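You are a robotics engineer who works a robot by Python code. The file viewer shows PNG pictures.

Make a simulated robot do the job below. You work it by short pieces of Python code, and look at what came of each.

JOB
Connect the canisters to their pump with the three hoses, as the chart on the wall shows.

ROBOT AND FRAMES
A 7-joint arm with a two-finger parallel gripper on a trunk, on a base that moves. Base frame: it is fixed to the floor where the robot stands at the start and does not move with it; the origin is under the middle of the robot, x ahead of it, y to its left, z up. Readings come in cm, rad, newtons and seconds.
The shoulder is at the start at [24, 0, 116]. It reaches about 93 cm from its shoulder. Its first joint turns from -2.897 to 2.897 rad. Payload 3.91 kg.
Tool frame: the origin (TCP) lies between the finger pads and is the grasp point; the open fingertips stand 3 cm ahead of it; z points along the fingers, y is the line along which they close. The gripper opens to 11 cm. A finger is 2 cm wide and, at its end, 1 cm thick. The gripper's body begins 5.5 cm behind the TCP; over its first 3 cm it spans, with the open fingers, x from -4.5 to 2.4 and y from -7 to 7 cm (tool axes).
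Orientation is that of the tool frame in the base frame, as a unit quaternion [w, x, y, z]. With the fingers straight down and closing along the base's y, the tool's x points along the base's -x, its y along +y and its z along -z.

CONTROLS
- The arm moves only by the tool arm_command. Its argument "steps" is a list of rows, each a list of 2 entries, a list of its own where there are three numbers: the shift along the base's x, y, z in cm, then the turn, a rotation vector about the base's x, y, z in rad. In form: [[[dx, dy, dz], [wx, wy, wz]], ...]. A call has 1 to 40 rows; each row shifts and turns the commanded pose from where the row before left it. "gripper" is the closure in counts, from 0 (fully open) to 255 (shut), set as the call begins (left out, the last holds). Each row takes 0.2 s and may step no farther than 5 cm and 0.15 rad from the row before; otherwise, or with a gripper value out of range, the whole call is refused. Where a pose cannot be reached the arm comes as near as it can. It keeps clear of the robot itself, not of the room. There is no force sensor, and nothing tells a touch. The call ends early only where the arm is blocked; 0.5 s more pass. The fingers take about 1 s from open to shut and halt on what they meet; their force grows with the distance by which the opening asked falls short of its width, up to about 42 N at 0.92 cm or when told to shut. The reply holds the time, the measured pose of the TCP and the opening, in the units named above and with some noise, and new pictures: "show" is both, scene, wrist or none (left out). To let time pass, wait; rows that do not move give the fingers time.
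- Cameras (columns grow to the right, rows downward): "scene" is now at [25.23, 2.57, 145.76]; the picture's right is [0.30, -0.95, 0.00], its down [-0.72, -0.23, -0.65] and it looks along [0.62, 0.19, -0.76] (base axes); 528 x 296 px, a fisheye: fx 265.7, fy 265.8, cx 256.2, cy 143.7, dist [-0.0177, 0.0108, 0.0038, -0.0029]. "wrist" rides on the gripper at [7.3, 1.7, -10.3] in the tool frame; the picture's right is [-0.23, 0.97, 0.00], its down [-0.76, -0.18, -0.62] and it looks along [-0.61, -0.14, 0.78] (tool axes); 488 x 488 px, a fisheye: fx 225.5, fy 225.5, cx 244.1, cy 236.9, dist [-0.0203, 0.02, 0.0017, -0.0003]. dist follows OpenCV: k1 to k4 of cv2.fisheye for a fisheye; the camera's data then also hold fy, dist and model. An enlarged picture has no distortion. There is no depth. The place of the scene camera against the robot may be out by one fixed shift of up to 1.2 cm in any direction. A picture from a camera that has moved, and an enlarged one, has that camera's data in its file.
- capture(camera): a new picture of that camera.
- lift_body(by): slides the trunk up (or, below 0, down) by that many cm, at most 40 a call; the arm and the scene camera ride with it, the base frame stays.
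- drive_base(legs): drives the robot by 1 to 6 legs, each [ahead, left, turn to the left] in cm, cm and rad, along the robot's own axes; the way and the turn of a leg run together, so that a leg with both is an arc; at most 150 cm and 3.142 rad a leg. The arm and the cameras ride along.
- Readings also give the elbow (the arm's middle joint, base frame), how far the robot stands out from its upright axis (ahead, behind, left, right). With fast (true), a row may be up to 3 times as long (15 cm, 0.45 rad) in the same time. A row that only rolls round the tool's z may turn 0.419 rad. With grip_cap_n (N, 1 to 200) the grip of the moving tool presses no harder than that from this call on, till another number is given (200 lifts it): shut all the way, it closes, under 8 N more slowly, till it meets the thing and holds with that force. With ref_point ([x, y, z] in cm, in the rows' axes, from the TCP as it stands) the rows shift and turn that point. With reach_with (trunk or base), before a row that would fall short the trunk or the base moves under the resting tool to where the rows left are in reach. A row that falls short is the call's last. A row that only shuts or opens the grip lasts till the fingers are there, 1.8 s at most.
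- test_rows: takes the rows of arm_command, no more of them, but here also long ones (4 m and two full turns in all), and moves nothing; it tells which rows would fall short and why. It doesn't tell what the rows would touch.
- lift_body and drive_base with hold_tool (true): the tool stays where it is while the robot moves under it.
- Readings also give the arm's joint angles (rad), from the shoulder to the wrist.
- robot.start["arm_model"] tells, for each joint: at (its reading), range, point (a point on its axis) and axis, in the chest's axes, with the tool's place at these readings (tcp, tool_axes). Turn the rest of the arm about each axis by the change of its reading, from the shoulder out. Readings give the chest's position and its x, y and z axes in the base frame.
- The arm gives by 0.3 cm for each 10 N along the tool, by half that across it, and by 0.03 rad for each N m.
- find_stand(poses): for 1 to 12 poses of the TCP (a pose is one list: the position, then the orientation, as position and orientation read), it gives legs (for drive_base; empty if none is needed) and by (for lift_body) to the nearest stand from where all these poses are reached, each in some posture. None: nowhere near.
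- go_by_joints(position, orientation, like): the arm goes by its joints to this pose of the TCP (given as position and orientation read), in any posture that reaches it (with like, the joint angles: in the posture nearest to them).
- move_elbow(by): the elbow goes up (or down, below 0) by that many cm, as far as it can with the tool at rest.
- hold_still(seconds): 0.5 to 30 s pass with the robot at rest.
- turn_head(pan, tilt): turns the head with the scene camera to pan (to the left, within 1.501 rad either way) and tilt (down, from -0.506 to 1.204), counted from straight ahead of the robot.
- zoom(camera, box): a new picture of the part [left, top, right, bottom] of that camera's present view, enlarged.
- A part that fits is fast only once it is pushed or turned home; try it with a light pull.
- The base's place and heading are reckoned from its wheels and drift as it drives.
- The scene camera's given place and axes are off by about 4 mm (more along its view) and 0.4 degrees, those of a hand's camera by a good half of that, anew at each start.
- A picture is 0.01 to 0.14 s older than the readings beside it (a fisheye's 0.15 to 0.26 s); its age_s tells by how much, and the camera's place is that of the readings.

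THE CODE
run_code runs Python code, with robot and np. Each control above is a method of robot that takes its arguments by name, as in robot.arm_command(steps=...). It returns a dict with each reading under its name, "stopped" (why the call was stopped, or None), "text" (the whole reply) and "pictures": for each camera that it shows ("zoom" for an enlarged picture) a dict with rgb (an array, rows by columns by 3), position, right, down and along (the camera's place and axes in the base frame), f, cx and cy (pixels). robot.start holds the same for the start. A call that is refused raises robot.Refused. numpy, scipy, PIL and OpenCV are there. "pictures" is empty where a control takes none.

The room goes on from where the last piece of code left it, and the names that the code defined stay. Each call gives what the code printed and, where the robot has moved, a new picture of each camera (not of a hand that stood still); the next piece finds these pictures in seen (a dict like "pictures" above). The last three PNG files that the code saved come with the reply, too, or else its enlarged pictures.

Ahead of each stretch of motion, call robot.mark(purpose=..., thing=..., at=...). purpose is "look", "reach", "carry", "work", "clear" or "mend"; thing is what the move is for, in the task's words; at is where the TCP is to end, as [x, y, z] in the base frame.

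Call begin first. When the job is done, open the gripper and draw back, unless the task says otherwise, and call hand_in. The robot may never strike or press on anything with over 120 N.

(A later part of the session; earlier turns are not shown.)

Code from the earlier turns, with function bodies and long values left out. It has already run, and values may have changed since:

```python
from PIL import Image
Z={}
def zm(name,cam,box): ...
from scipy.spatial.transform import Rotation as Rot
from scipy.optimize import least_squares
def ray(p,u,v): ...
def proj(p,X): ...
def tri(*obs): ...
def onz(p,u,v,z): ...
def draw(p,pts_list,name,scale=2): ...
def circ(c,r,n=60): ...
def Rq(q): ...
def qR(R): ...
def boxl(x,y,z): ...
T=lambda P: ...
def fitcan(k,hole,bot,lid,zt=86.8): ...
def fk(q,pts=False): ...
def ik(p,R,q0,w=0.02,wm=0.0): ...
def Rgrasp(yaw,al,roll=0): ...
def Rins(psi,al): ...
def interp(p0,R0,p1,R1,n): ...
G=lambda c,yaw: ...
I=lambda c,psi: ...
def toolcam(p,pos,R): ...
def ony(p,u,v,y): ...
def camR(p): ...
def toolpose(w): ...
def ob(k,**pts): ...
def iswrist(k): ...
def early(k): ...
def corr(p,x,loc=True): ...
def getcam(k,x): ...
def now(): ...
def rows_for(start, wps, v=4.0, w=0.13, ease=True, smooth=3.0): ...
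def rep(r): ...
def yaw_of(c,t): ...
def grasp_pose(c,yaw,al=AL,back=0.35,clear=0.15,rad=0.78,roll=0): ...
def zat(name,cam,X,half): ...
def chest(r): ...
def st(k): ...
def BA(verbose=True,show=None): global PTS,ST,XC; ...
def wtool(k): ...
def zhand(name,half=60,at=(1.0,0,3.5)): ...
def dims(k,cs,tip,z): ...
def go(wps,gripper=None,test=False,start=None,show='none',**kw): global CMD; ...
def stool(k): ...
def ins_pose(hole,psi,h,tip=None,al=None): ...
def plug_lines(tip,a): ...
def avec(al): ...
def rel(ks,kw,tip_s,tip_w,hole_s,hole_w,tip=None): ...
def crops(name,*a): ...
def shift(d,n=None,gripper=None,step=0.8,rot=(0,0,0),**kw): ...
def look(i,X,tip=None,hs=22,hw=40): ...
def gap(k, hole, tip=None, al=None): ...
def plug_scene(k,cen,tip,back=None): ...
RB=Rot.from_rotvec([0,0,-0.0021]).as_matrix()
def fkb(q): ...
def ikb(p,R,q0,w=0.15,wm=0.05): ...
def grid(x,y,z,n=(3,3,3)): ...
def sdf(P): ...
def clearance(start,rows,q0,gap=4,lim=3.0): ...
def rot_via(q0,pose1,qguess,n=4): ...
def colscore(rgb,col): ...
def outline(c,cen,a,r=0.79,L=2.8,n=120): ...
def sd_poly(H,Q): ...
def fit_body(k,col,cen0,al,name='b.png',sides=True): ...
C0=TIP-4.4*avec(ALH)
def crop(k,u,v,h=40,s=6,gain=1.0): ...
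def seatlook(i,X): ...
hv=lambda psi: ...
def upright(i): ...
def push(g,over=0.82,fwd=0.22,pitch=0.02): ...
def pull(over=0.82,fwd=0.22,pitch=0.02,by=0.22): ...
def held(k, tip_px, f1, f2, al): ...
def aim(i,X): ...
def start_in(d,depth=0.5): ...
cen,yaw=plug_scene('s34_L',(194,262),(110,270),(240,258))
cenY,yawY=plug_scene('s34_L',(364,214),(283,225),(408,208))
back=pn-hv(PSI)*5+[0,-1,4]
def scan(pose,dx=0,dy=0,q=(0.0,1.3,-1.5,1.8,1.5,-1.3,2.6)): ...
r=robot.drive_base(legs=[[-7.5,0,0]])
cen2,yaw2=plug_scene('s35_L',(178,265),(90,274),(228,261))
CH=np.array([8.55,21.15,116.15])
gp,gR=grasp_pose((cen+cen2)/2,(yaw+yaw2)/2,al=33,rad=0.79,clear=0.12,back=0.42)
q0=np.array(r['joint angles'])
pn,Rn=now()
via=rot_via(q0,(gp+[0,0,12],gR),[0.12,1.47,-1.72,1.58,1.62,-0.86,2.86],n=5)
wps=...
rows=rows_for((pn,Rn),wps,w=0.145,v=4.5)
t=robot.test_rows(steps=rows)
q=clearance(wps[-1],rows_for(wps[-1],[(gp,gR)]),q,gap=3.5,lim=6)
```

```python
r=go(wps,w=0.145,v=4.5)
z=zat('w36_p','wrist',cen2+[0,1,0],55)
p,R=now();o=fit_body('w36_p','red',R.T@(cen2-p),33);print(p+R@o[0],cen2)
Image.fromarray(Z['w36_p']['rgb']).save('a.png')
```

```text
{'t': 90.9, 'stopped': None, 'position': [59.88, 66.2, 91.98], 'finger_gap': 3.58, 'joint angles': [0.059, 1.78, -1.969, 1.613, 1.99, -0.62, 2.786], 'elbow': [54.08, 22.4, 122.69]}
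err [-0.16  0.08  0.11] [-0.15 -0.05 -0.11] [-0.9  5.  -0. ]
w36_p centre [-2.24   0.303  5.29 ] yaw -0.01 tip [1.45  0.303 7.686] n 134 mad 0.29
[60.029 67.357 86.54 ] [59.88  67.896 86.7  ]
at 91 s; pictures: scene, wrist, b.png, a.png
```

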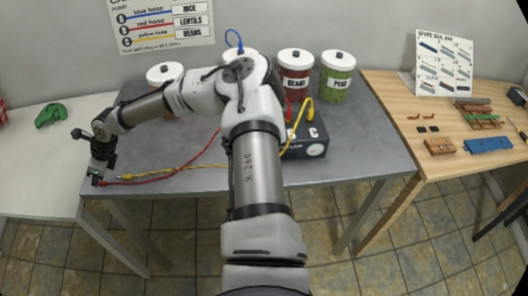

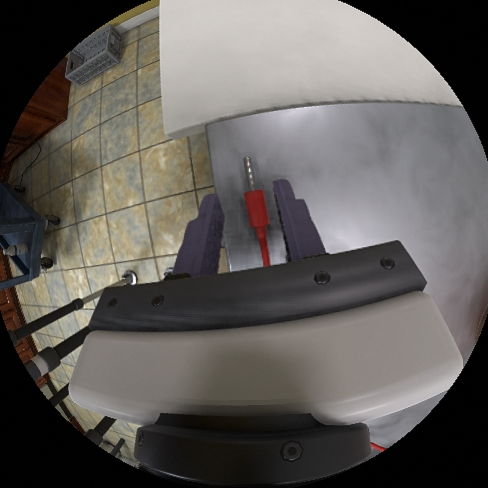

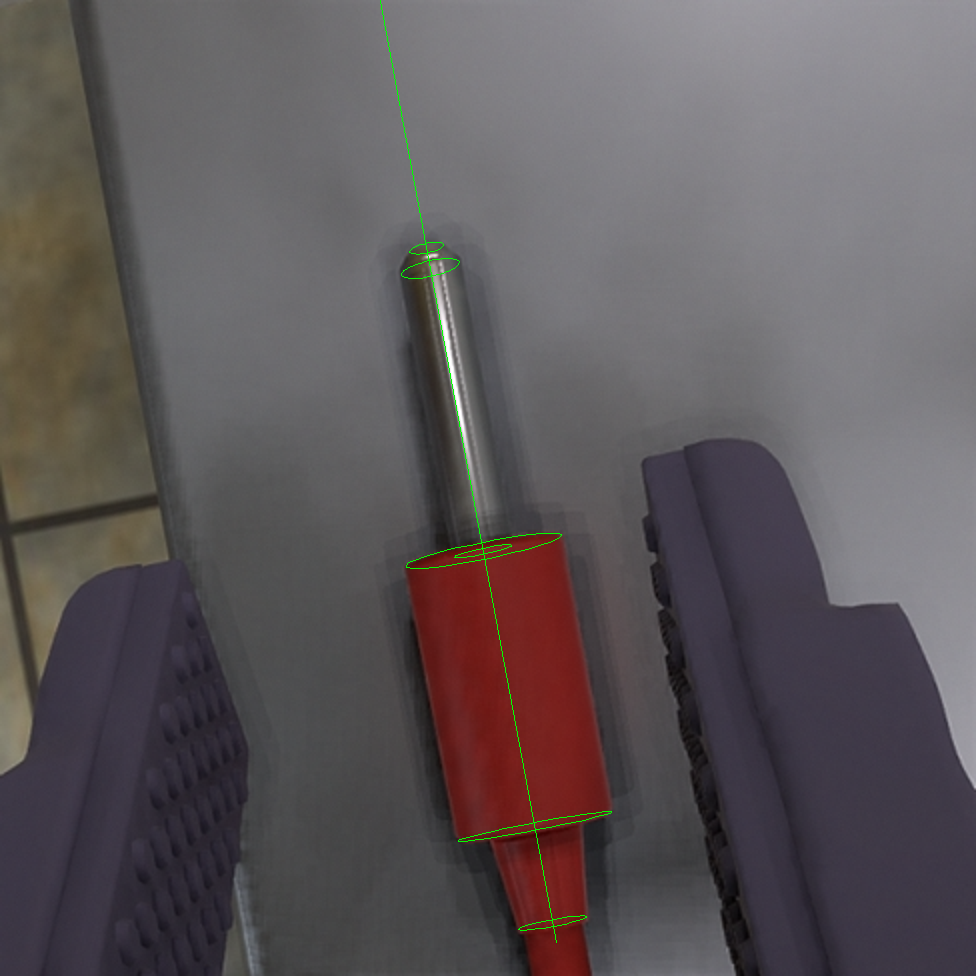

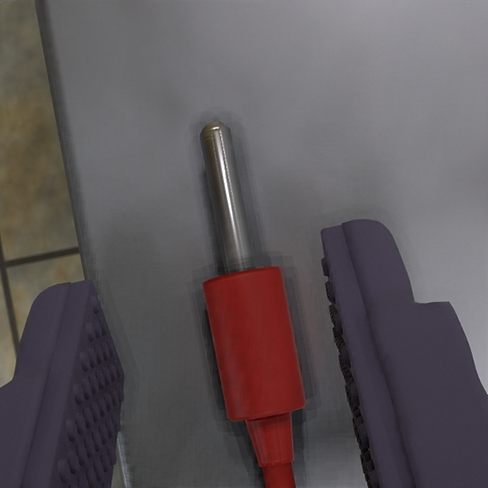

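```python
def down(o,dz=0.0,Ct=np.array([-0.02,0,2.82])):
    p,R=now();cen=p+R@o[0];a=R@o[1];gR=Rgrasp(np.degrees(np.arctan2(a[1],a[0])),33);tgt=cen-gR@Ct+[0,0,dz]
    return go([(tgt+[0,0,1.5],gR),(tgt,gR)],v=1.5,smooth=2)
r=down(o)
z=zhand('w37_g');o=fit_body('w37_g','red',C0,33)
```

```text
{'t': 92.2, 'stopped': None, 'position': [60.15, 65.68, 89.11], 'finger_gap': 3.58, 'joint angles': [0.058, 1.733, -2.004, 1.599, 1.943, -0.583, 2.78], 'elbow': [54.22, 22.24, 120.69]}
err [-0.03  0.    0.13] [-0.05 -0.17  0.19] [ 3.1 -5.   1.5]
w37_g centre [ 0.008 -0.012  2.858] yaw -0.01 tip [ 3.698 -0.013  5.254] n 145 mad 0.2
at 92 s; pictures: scene, wrist, b.png
```

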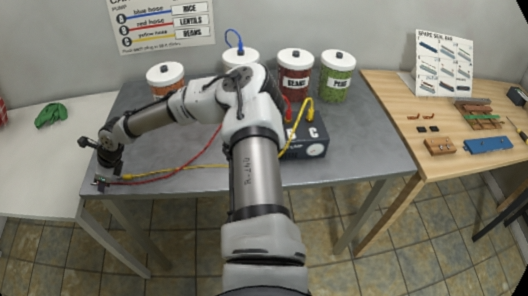

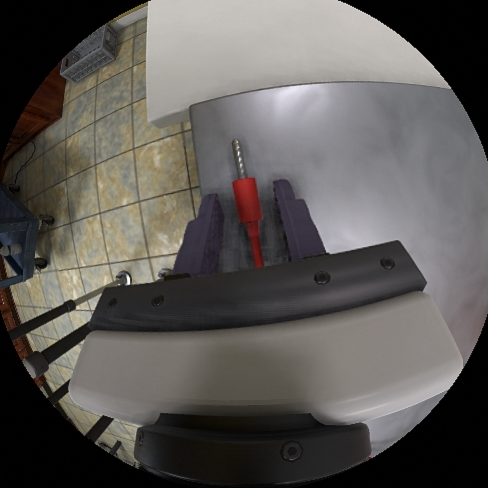

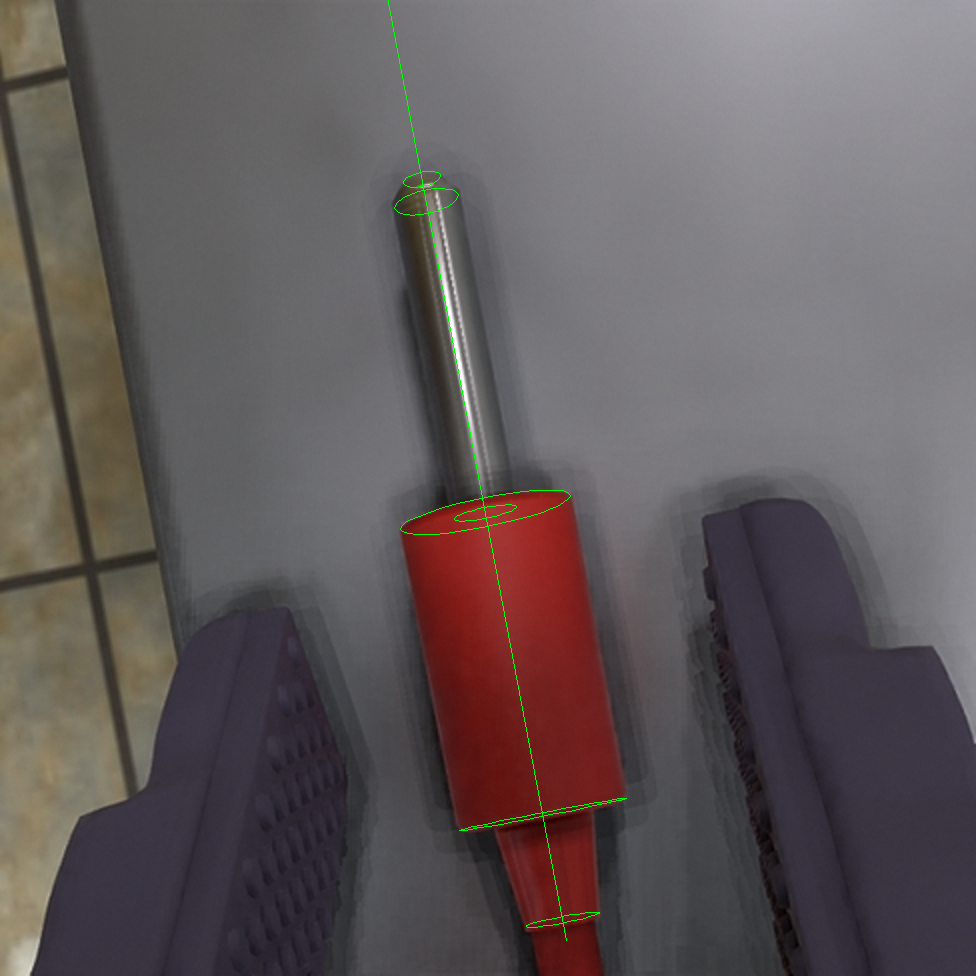

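```python
r=robot.arm_command(steps=[[[0,0,0],[0,0,0]]],gripper=255);rep(r)
z=zhand('w38_g');TIP=np.array([3.70,0.0,5.25]);ALH=33;PSI=55
draw(wtool('w38_g'),[(l,'lime') for l in plug_lines(TIP,avec(ALH))],'b.png')
LEN=PTS['LEN']+[0.15,0.15,0]
pp,Rp=ins_pose(LEN,PSI,1.0);print(pp)
q0=np.array(r['joint angles']);pn,Rn=now()
via=rot_via(q0,(pp+[0,0,4],Rp),[0.2,1.6,-1.4,0.95,1.9,-0.9,-0.3],n=5)
for v in via:print(v[0],v[1][:,0],v[1][:,2])
wps=[(pn+[0.5,-1.5,5],Rn),(np.array([65,60,101.]),via[0][1]),(np.array([71,56,108.]),via[1][1]),(np.array([78,52.5,113.]),via[2][1]),(np.array([85,50.5,115.5]),via[3][1]),(pp+[0,0,3.5],Rp),(pp,Rp)]
rows=rows_for((pn,Rn),wps,w=0.145);q=clearance((pn,Rn),rows,q0,gap=1.5,lim=5);print(robot.test_rows(steps=rows)['text'])
q=clearance(wps[-1],rows_for(wps[-1],[(pp+[0,0,-4],Rp)]),q,gap=1.5,lim=4)
```

```text
{'t': 93.0, 'stopped': None, 'position': [59.99, 65.76, 89.06], 'finger_gap': 1.45, 'joint angles': [0.061, 1.73, -2.0, 1.599, 1.948, -0.588, 2.775], 'elbow': [54.42, 22.09, 120.7]}
[ 93.044  49.607 111.561]
goal q [ 0.26  1.65 -1.39  0.96  1.83 -0.81 -0.34] 0.0
[67.506 66.161 94.529] [-0.607  0.645  0.464] [ 0.052  0.615 -0.787]
[ 74.758  64.764 100.452] [-0.919  0.372  0.129] [ 0.167  0.666 -0.727]
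[ 81.602  61.426 106.171] [-0.947  0.083 -0.311] [ 0.279  0.694 -0.664]
[ 87.775  56.288 111.318] [-0.709 -0.193 -0.678] [ 0.385  0.7   -0.602]
24 {('fing', 'len'): (4.5, 23), ('fing', 'table'): (0.8, 0)}
q end [ 0.25  1.5  -1.23  1.    1.6  -0.86 -0.33] elbow [ 54.  15. 115.] min marg [2.42 0.39 0.59 0.86 0.92 1.06 0.22]
every row is in reach
4 {('fing', 'len'): (0.5, 3)}
q end [ 0.26  1.43 -1.23  1.02  1.56 -0.82 -0.34] elbow [ 54.  15. 112.] min marg [2.6  0.68 1.33 0.97 1.27 1.15 2.66]
at 93 s; pictures: scene, wrist, b.png
```

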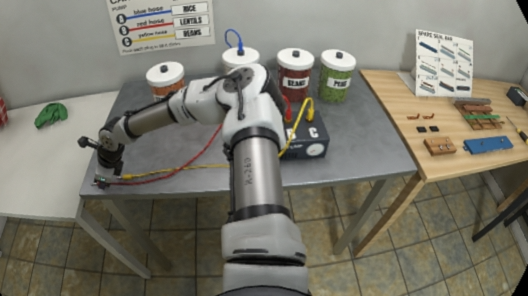

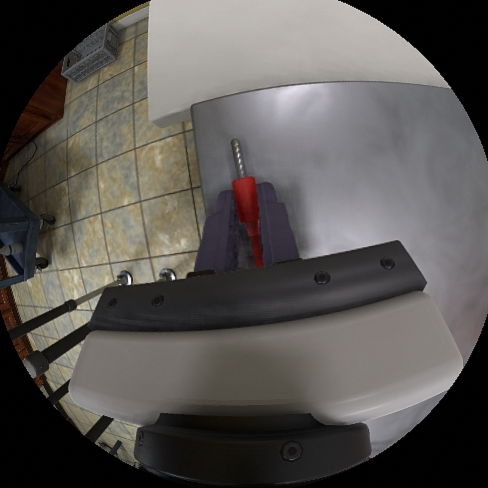

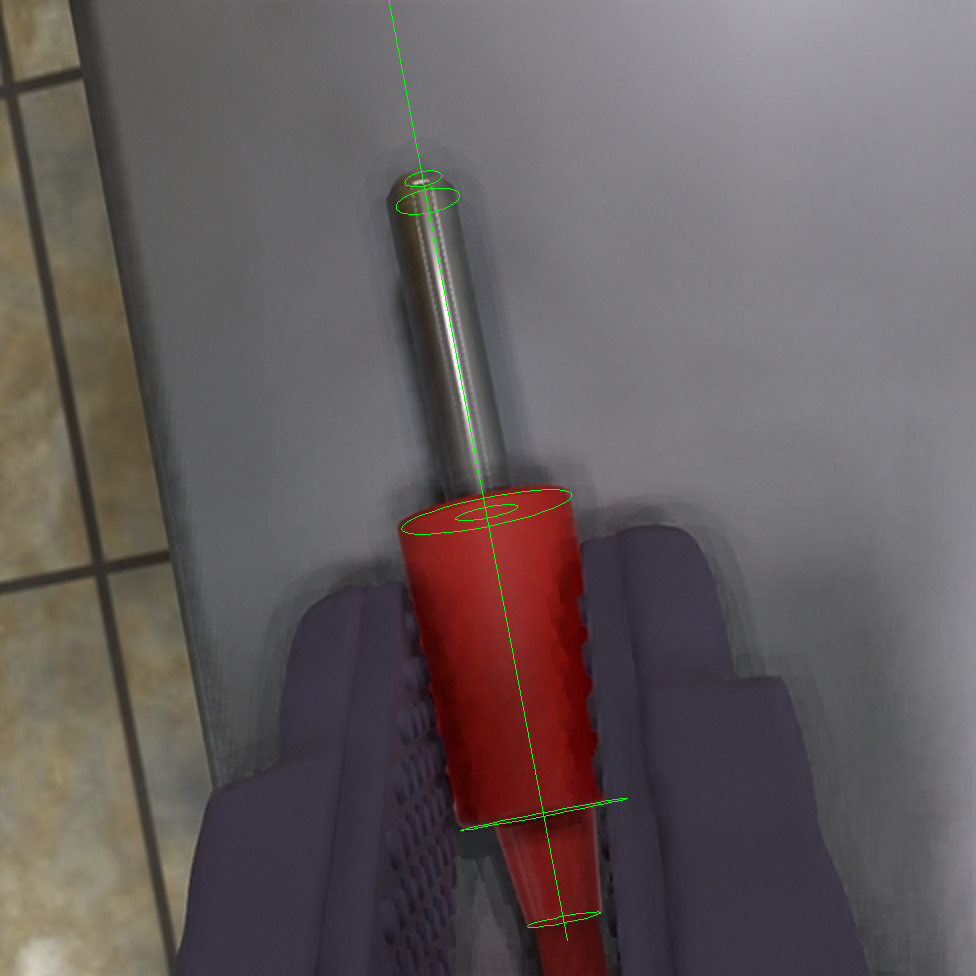

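```python
TIP=np.array([3.72,-0.04,5.25])
robot.mark(purpose='carry',thing='red hose, plug to the LENTILS canister',at=(pp+[0,0,-4]).round(1).tolist())
r=go(wps,w=0.145)
aim(39,LEN)
```

```text
{'t': 98.4, 'stopped': None, 'position': [93.13, 49.62, 111.42], 'finger_gap': 1.44, 'joint angles': [0.272, 1.569, -1.37, 1.0, 1.754, -0.782, -0.344], 'elbow': [54.3, 15.02, 117.22]}
err [ 0.11 -0.05 -0.18] [ 0.09  0.01 -0.14] [ 0.1  4.9 -0.4]
model tip px [282.483 284.176] [254.579 273.78 ] tip [ 94.52  51.48 105.4 ] hole px [284.965 303.496] [253.021 211.768]
at 98 s; pictures: scene, wrist, a.png, b.png, c.png
```

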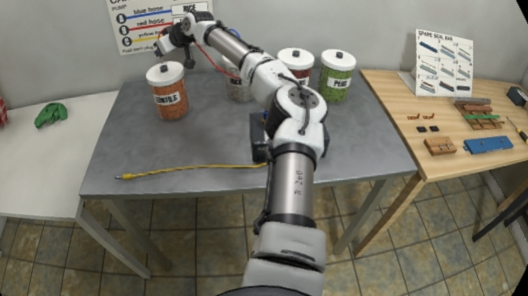

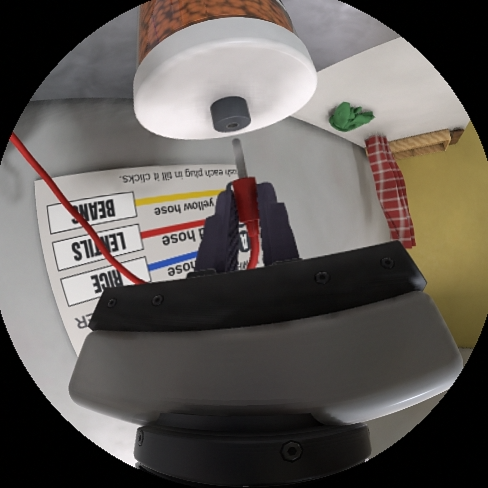

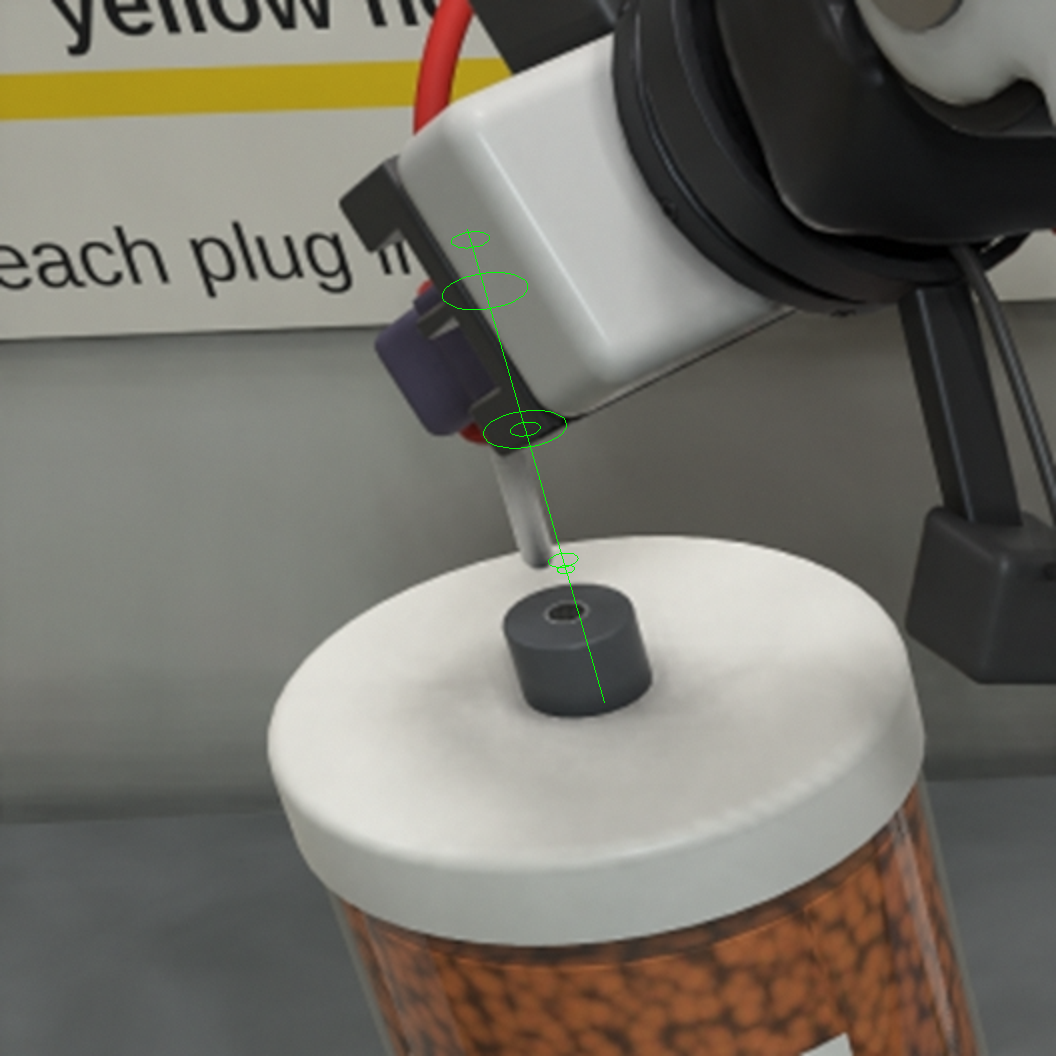

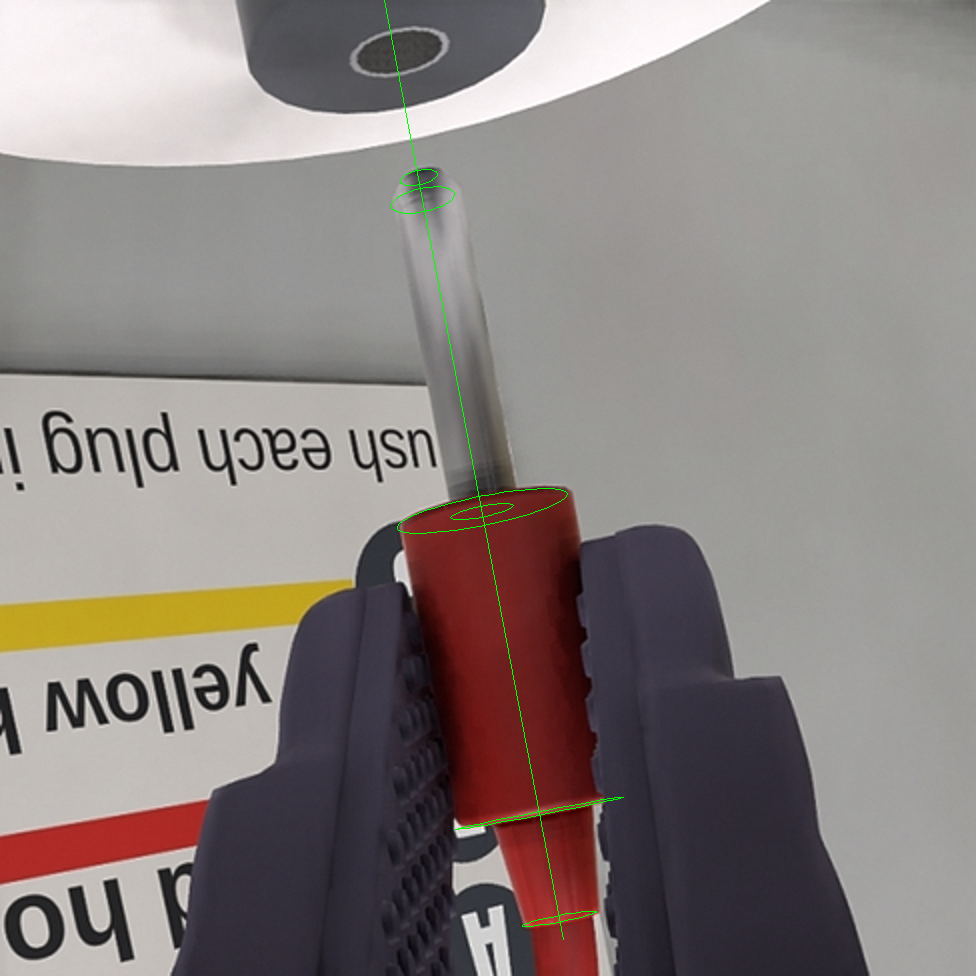

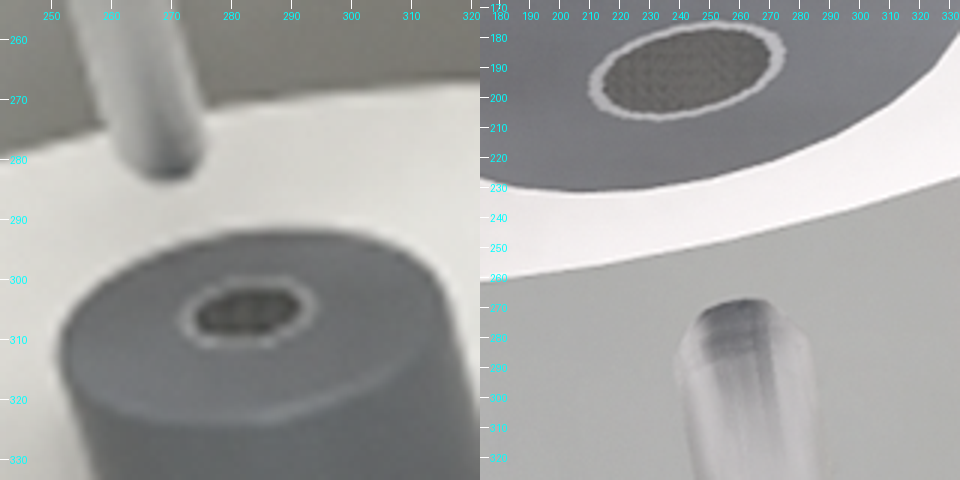

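```python
TIP=np.array([3.72,0.0,5.25])
d=rel('s39_h','w39_g',(269,282),(258,273),(282.7,305.5),(242,191))
# depth by the apparent width of the white ring round the hole, against the RICE insertion
def ringdist(k,a,b):
    c=wtool(k);o,d1=ray(c,*a);_,d2=ray(c,*b);return np.arccos(d1@d2)
print(ringdist('w8_g',(220.5,264),(283.5,250.5)),ringdist('w39_g',(209.3,197),(275,185)))
Image.fromarray(Z['w39_g']['rgb']).save('a.png')
```

```text
scene shift [ 0.09 -0.44 -0.16] hole-tip: full [-0.35  -0.416 -0.85 ] [0.0, 0.0] bearings [-0.353 -0.418] lateral [-0.254 -0.002]
0.05427164438586898 0.05493592727708214
at 98 s; pictures: a.png
```

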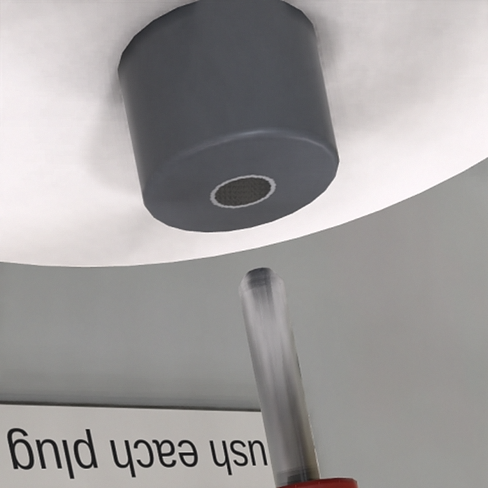

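```python
robot.mark(purpose='work',thing='red hose, plug into the LENTILS canister',at=(now()[0]+[-.35,-.4,-3.85]).round(1).tolist())
r=start_in([-0.345,-0.41,-0.85],depth=0.45)
look(40,LEN,tip=TIP-0.5*avec(ALH))
```

```text
{'t': 100.1, 'stopped': None, 'position': [92.79, 49.23, 110.06], 'finger_gap': 1.44, 'joint angles': [0.293, 1.548, -1.375, 1.033, 1.735, -0.766, -0.333], 'elbow': [54.0, 13.83, 116.08]}
model tip px [283.57  279.642] [252.589 273.684] tip [ 94.23  51.13 104.57] hole px [273.8   276.572] [265.318 285.042]
at 100 s; pictures: scene, wrist, 491_zoom.png, 494_zoom.png
```

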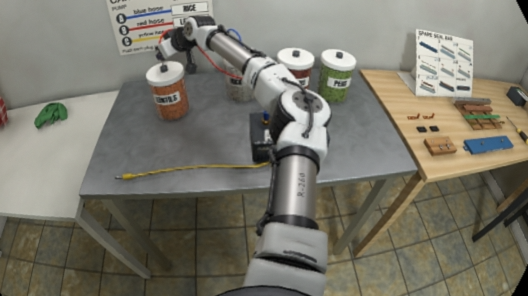

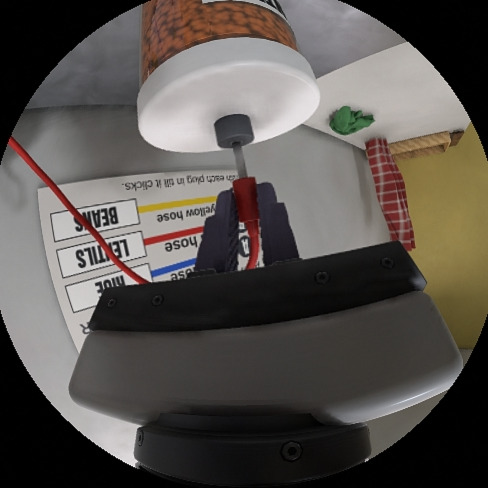

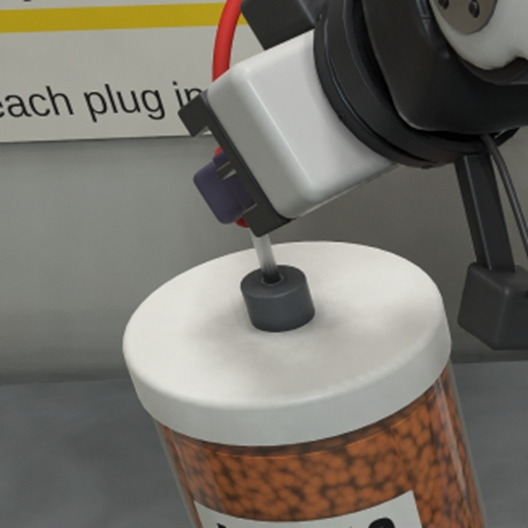

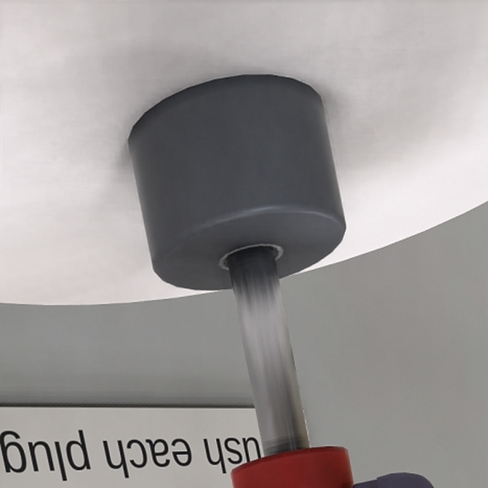

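```python
g=gap('w40_g',(251,257.5));print(g)
p,R=now();print(p.round(2),(R.T@Rot.from_matrix(R@Rp.T).as_rotvec()*1000).round(1))
r=push(g[0],over=0.78);seatlook(41,LEN)
```

```text
(np.float64(2.7077569663876133), array([ 0.001, -0.019, -0.002]))
[ 92.9   49.17 110.05] [-3.3  2.6  3.6]
{'t': 102.2, 'stopped': None, 'position': [92.79, 49.25, 107.47], 'finger_gap': 1.44, 'joint angles': [0.295, 1.513, -1.401, 1.038, 1.728, -0.728, -0.353], 'elbow': [54.16, 14.1, 114.81]}
model tip px [283.719 281.708] [247.862 261.486] tip [ 94.24  51.15 104.54] hole px [274.351 278.238] [259.17  268.805]
[ 92.87  49.21 107.52] [ 0.9 -0.2 -3.2]
at 102 s; pictures: scene, wrist, b.png, a.png
```

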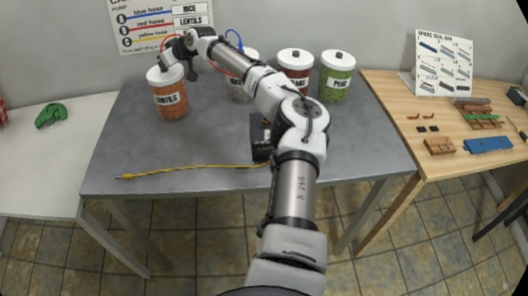

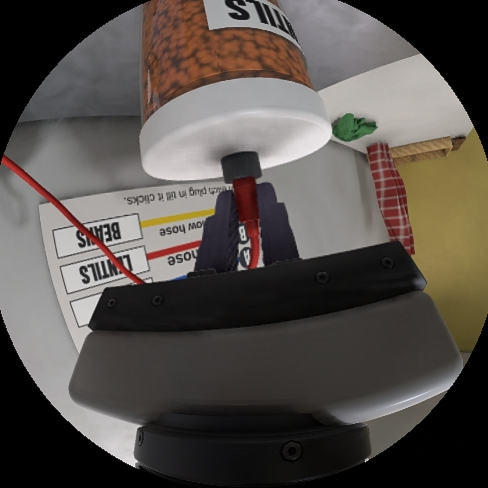

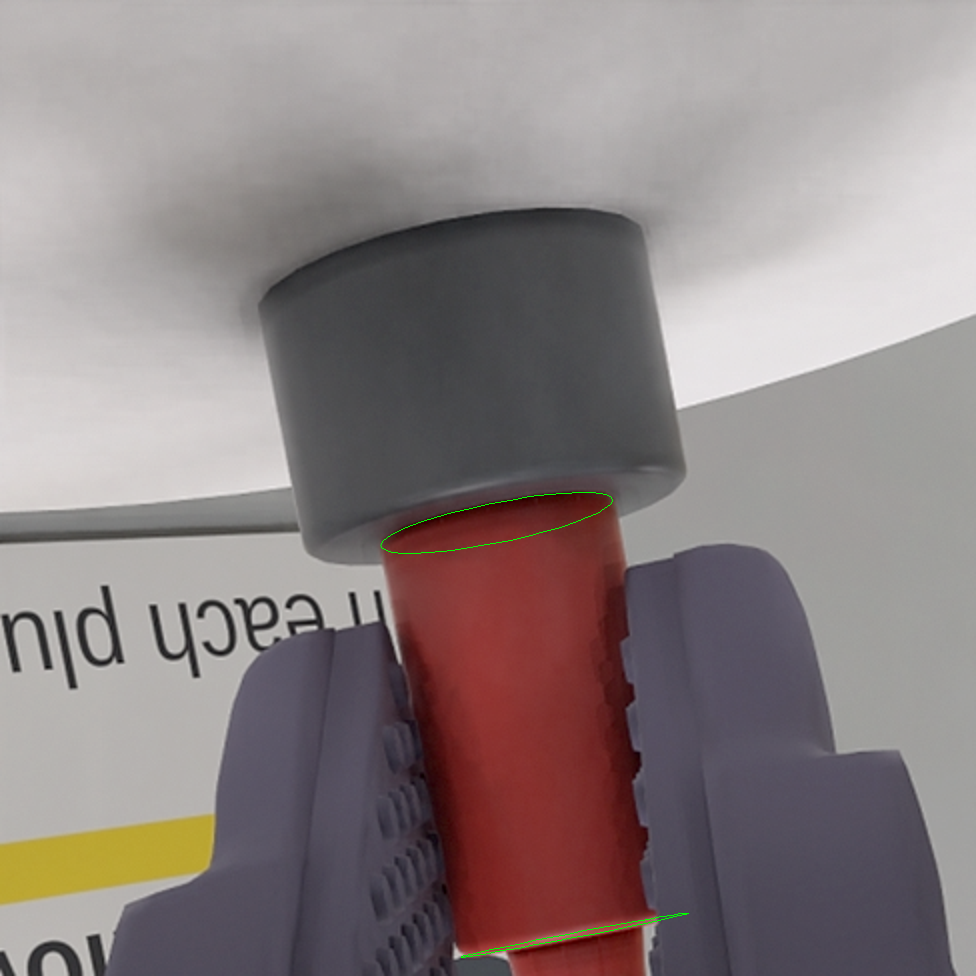

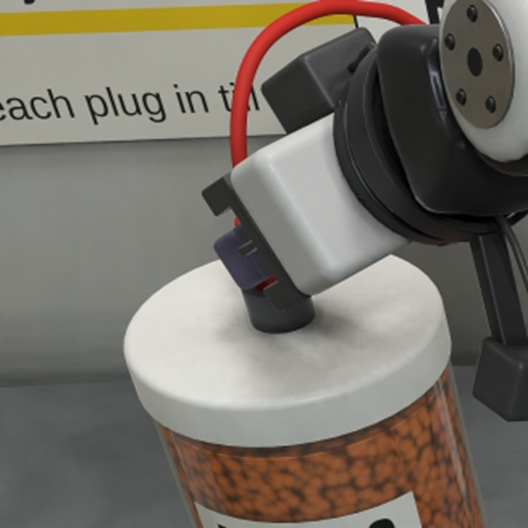

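```python
r=pull(over=0.78,by=0.2);seatlook(42,LEN)
z=zat('s42_L','scene',[63,57,86.7],30);Image.fromarray(z['rgb']).save('c.png')
```

```text
{'t': 102.9, 'stopped': None, 'position': [92.77, 49.23, 107.46], 'finger_gap': 1.44, 'joint angles': [0.304, 1.511, -1.396, 1.054, 1.721, -0.724, -0.346], 'elbow': [54.12, 13.84, 114.75]}
model tip px [277.315 277.332] [247.862 261.486] tip [ 94.23  51.   104.54] hole px [264.19 273.64] [265.82  268.792]
[ 92.85  49.03 107.5 ] [ 0.6 -8.1 -2.9]
at 103 s; pictures: scene, wrist, b.png, a.png, c.png
```

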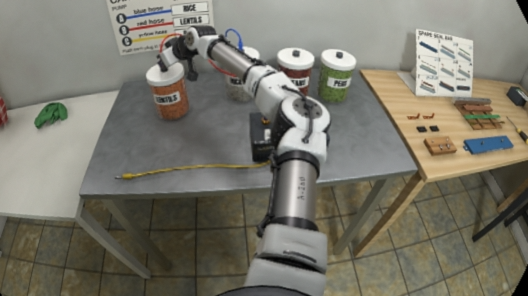

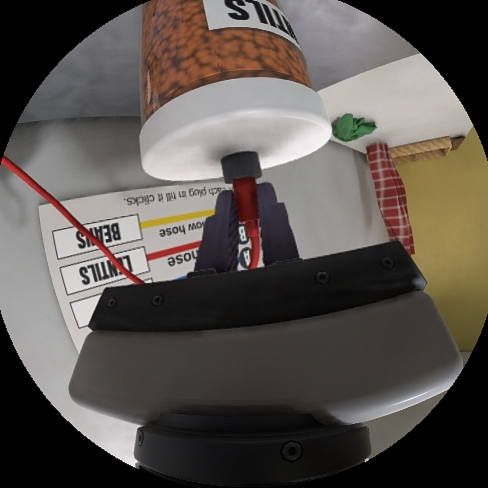

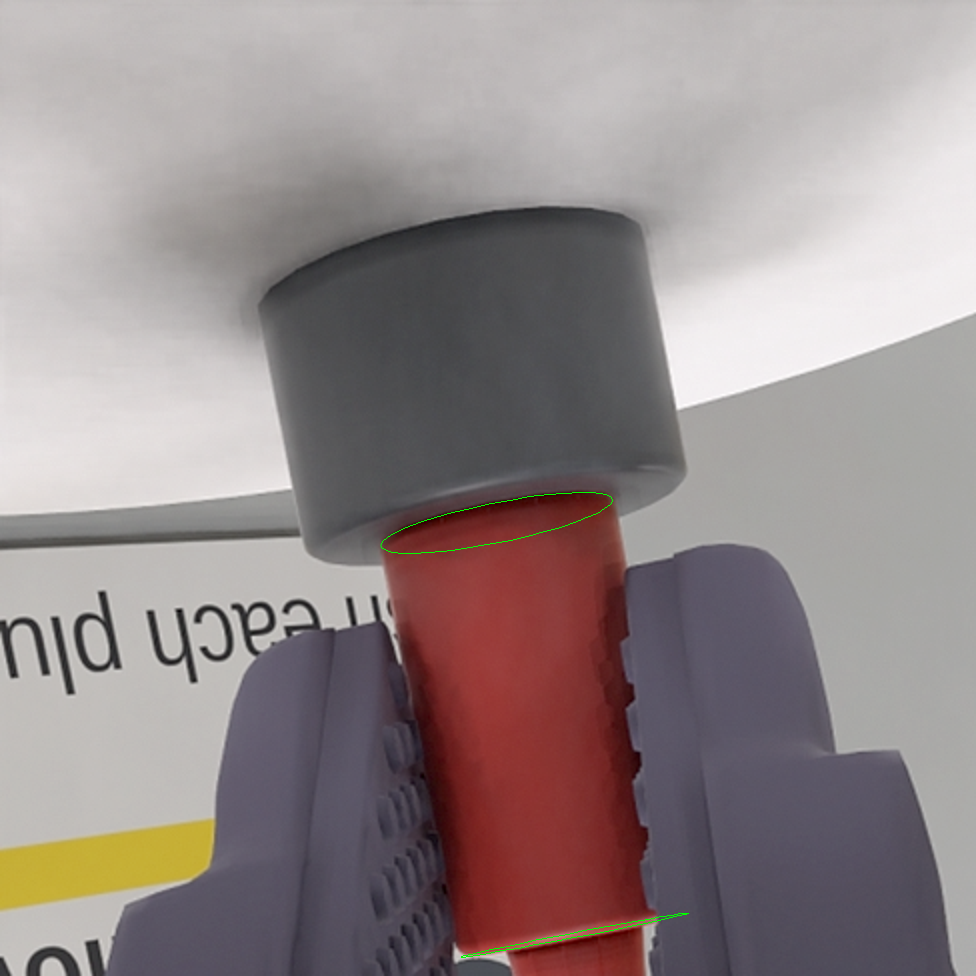

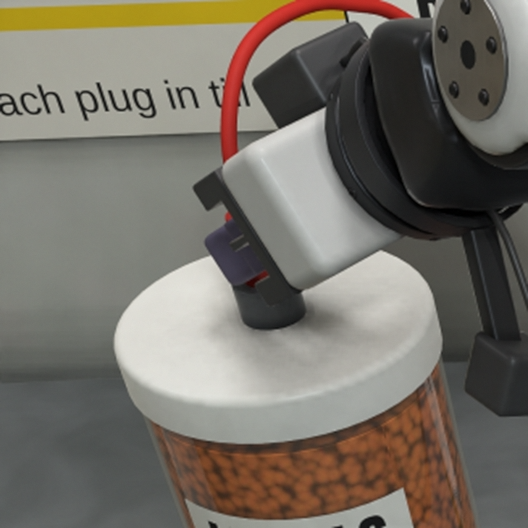

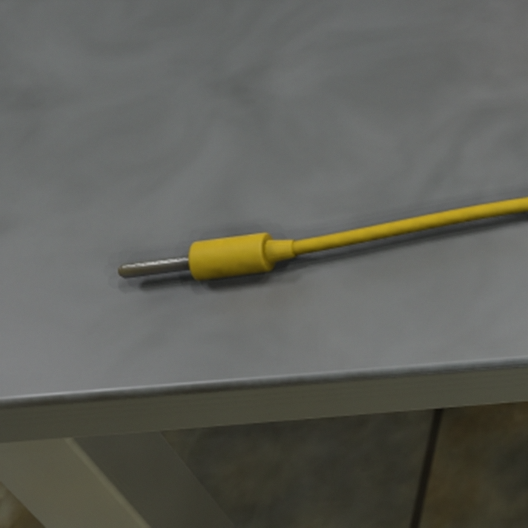

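```python
EXTRA=['RICE','A','B','C','LEN']
cen,yaw=plug_scene('s42_L',(231,256),(119,271),(293,248));cen=cen+[0.15,-0.4,0]
gp,gR=grasp_pose(cen,yaw,al=33,rad=0.79,clear=0.12,back=0.42)
q0=np.array(r['joint angles']);pn,Rn=now()
back=pn-hv(PSI)*5+[0,0,3]
via=rot_via(q0,(gp+[0,0,10],gR),[0.3,1.7,-1.9,1.7,1.9,-0.7,2.6],n=5)
wps=[(back,Rn),(np.array([83,48,113.]),via[0][1]),(np.array([76,51,111.]),via[1][1]),(np.array([70.5,54,107.]),via[2][1]),(np.array([66,56.5,102.]),via[3][1]),(gp+[0,0,8],gR),(gp+[0,0,3],gR)]
rows=rows_for((pn,Rn),wps,w=0.145);q=clearance((pn,Rn),rows,q0,gap=3.5,lim=6);print(robot.test_rows(steps=rows)['text'])
q=clearance(wps[-1],rows_for(wps[-1],[(gp,gR)]),q,gap=3.5,lim=6)
```

```text
[62.917 59.515 86.7  ] [62.168 63.789 86.7  ] 4.339117288891788 99.81527210573722
goal q [ 0.32  1.77 -1.75  1.68  2.05 -0.86  2.59] 0.0
25 {('fing', 'len'): (1.1, 0), ('fing', 'plugLEN'): (0.8, 0), ('fing', 'table'): (3.1, 24)}
q end [ 0.34  1.42 -1.61  1.67  1.68 -1.02  2.65] elbow [ 53.  13. 111.] min marg [2.35 0.58 0.96 0.84 1.14 0.96 0.34]
every row is in reach
4 {('fing', 'table'): (0.1, 3)}
q end [ 0.34  1.37 -1.63  1.65  1.63 -1.01  2.63] elbow [ 53.  13. 109.] min marg [2.52 0.75 0.93 0.9  1.19 0.98 0.35]
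at 103 s; pictures: scene, wrist
```

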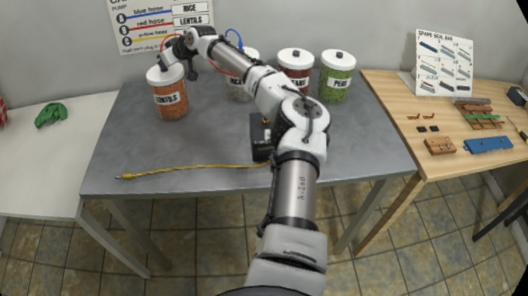

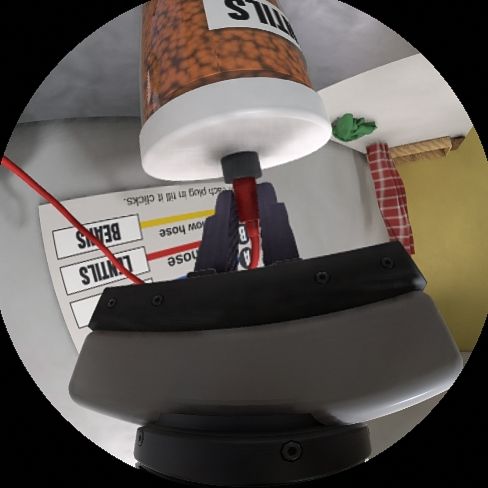

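```python
robot.mark(purpose='clear',thing='red hose, plug in the LENTILS canister',at=back.round(1).tolist())
r=robot.arm_command(steps=[[[0,0,0],[0,0,0]]],gripper=172);rep(r)
robot.mark(purpose='reach',thing='yellow hose, left plug',at=gp.round(1).tolist())
r=go(wps,w=0.145)
z=zat('w43_p','wrist',cen+[0,1,0],55)
p,R=now();o=fit_body('w43_p','yellow',R.T@(cen-p),33);print(p+R@o[0],cen)
```

```text
{'t': 103.9, 'stopped': None, 'position': [92.78, 49.04, 107.44], 'finger_gap': 3.58, 'joint angles': [0.307, 1.506, -1.391, 1.056, 1.723, -0.723, -0.351], 'elbow': [53.89, 13.53, 114.55]}
{'t': 109.4, 'stopped': None, 'position': [63.41, 57.77, 92.21], 'finger_gap': 3.58, 'joint angles': [0.278, 1.754, -1.916, 1.672, 2.077, -0.7, 2.519], 'elbow': [53.8, 14.58, 121.36]}
err [-0.04  0.11  0.22] [0.08 0.15 0.12] [ 7.4 -0.4  3. ]
w43_p centre [-1.703  0.002  5.09 ] yaw 0.72 tip [1.987 0.058 7.486] n 136 mad 0.57
[63.061 59.094 87.126] [63.067 59.115 86.7  ]
at 109 s; pictures: scene, wrist, b.png
```

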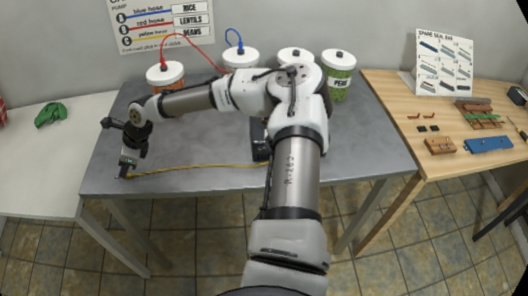

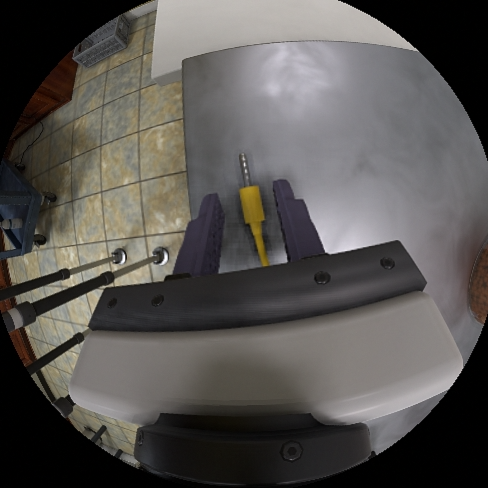

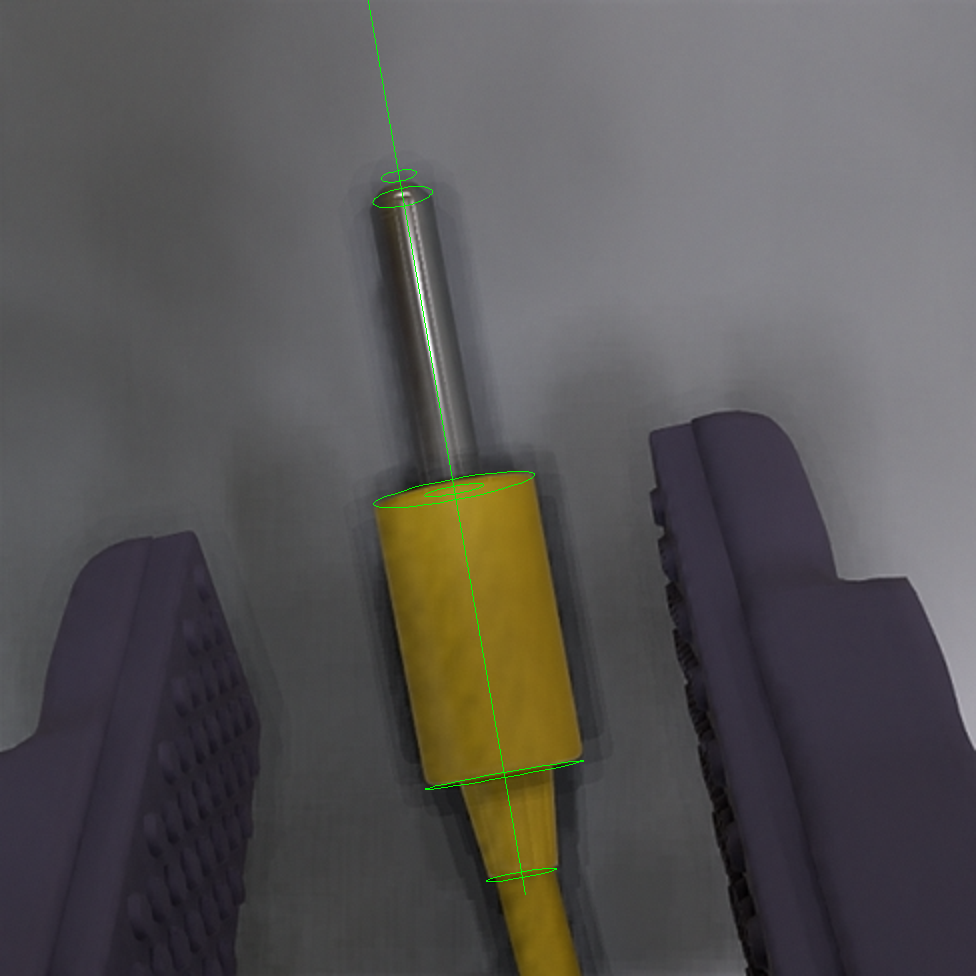

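```python
r=down(o,dz=-0.5)
z=zhand('w44_g');TIP=np.array([3.70,0.0,5.22])
draw(wtool('w44_g'),[(l,'lime') for l in plug_lines(TIP,avec(ALH))],'b.png')
```

```text
{'t': 110.5, 'stopped': None, 'position': [63.19, 57.59, 89.03], 'finger_gap': 3.58, 'joint angles': [0.257, 1.716, -1.97, 1.653, 2.046, -0.656, 2.519], 'elbow': [54.27, 15.01, 120.28]}
err [-0.06  0.06  0.05] [-0.12 -0.01  0.03] [-1.2  0.9  1. ]
at 111 s; pictures: scene, wrist, b.png
```

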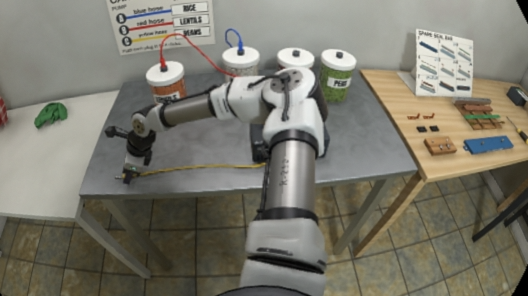

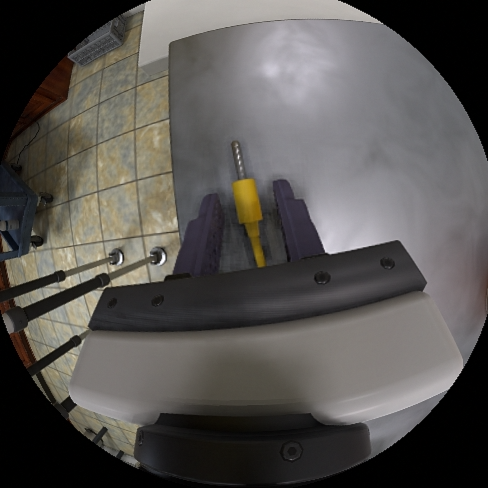

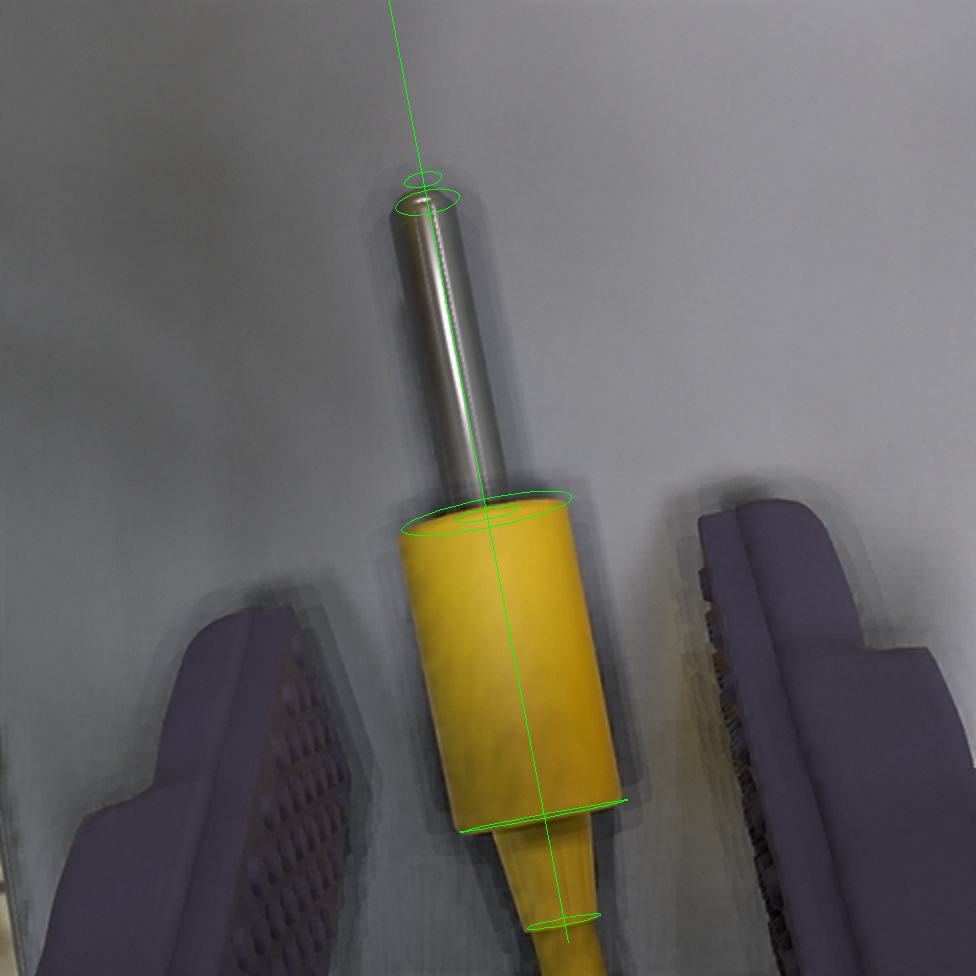

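```python
cs,cw=getcam('s42_L',XC),getcam('w44_g',XC)
t,e=tri((cs,120,271),(cw,211,97));b,e2=tri((cs,293,248),(cw,281.3,462));m,e3=tri((cs,231,256),(cw,255.5,333.5));print(t,e,b,e2,m,e3,np.linalg.norm(t-b),np.degrees(np.arcsin((t-b)[2]/np.linalg.norm(t-b))))
cs,cw=getcam('s35_L',XC),getcam('w37_g',XC)
t,e=tri((cs,91,274),(cw,211,90));b,e2=tri((cs,228,261),(cw,281.3,461));print('red',t,e,b,e2,np.linalg.norm(t-b),np.degrees(np.arcsin((t-b)[2]/np.linalg.norm(t-b))))
z=zat('s44_L','scene',cen+[0,1,1],18)
crops('c.png',('w44_g',215,105,30,8,1.6),('w37_g',215,105,30,8,1.6));Image.fromarray(z['rgb']).save('a.png')
```

```text
[62.197 63.557 86.693] [0.18, 0.18] [63.295 56.905 86.875] [0.15, 0.15] [62.885 59.279 86.856] [0.16, 0.16] 6.744504697137907 -1.5452306481739349
red [59.391 71.945 86.681] [0.2, 0.2] [60.153 65.139 86.881] [0.19, 0.19] 6.8507358590834 -1.671565800520687
at 111 s; pictures: c.png, a.png
```

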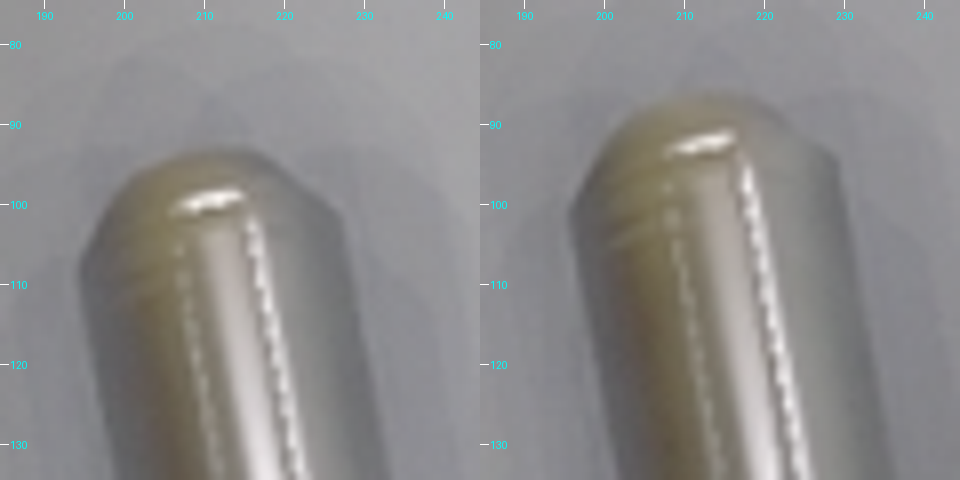

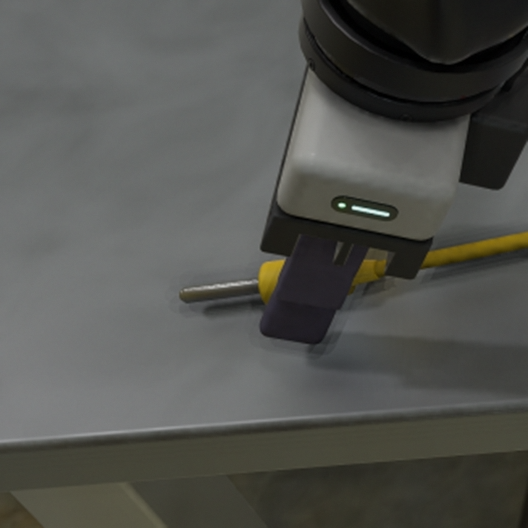

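```python
r=shift([0,0,-0.2],n=1)
r=robot.arm_command(steps=[[[0,0,0],[0,0,0]]],gripper=255);rep(r)
z=zhand('w45_g');draw(wtool('w45_g'),[(l,'lime') for l in plug_lines(TIP,avec(ALH))],'b.png')
```

```text
{'t': 110.9, 'stopped': None, 'position': [63.19, 57.58, 89.03], 'finger_gap': 3.58, 'joint angles': [0.258, 1.714, -1.97, 1.651, 2.046, -0.656, 2.517], 'elbow': [53.93, 15.1, 120.18]}
{'t': 111.7, 'stopped': None, 'position': [63.14, 57.59, 89.11], 'finger_gap': 1.38, 'joint angles': [0.262, 1.716, -1.972, 1.658, 2.042, -0.648, 2.527], 'elbow': [54.09, 15.41, 120.07]}
at 112 s; pictures: scene, wrist, b.png
```

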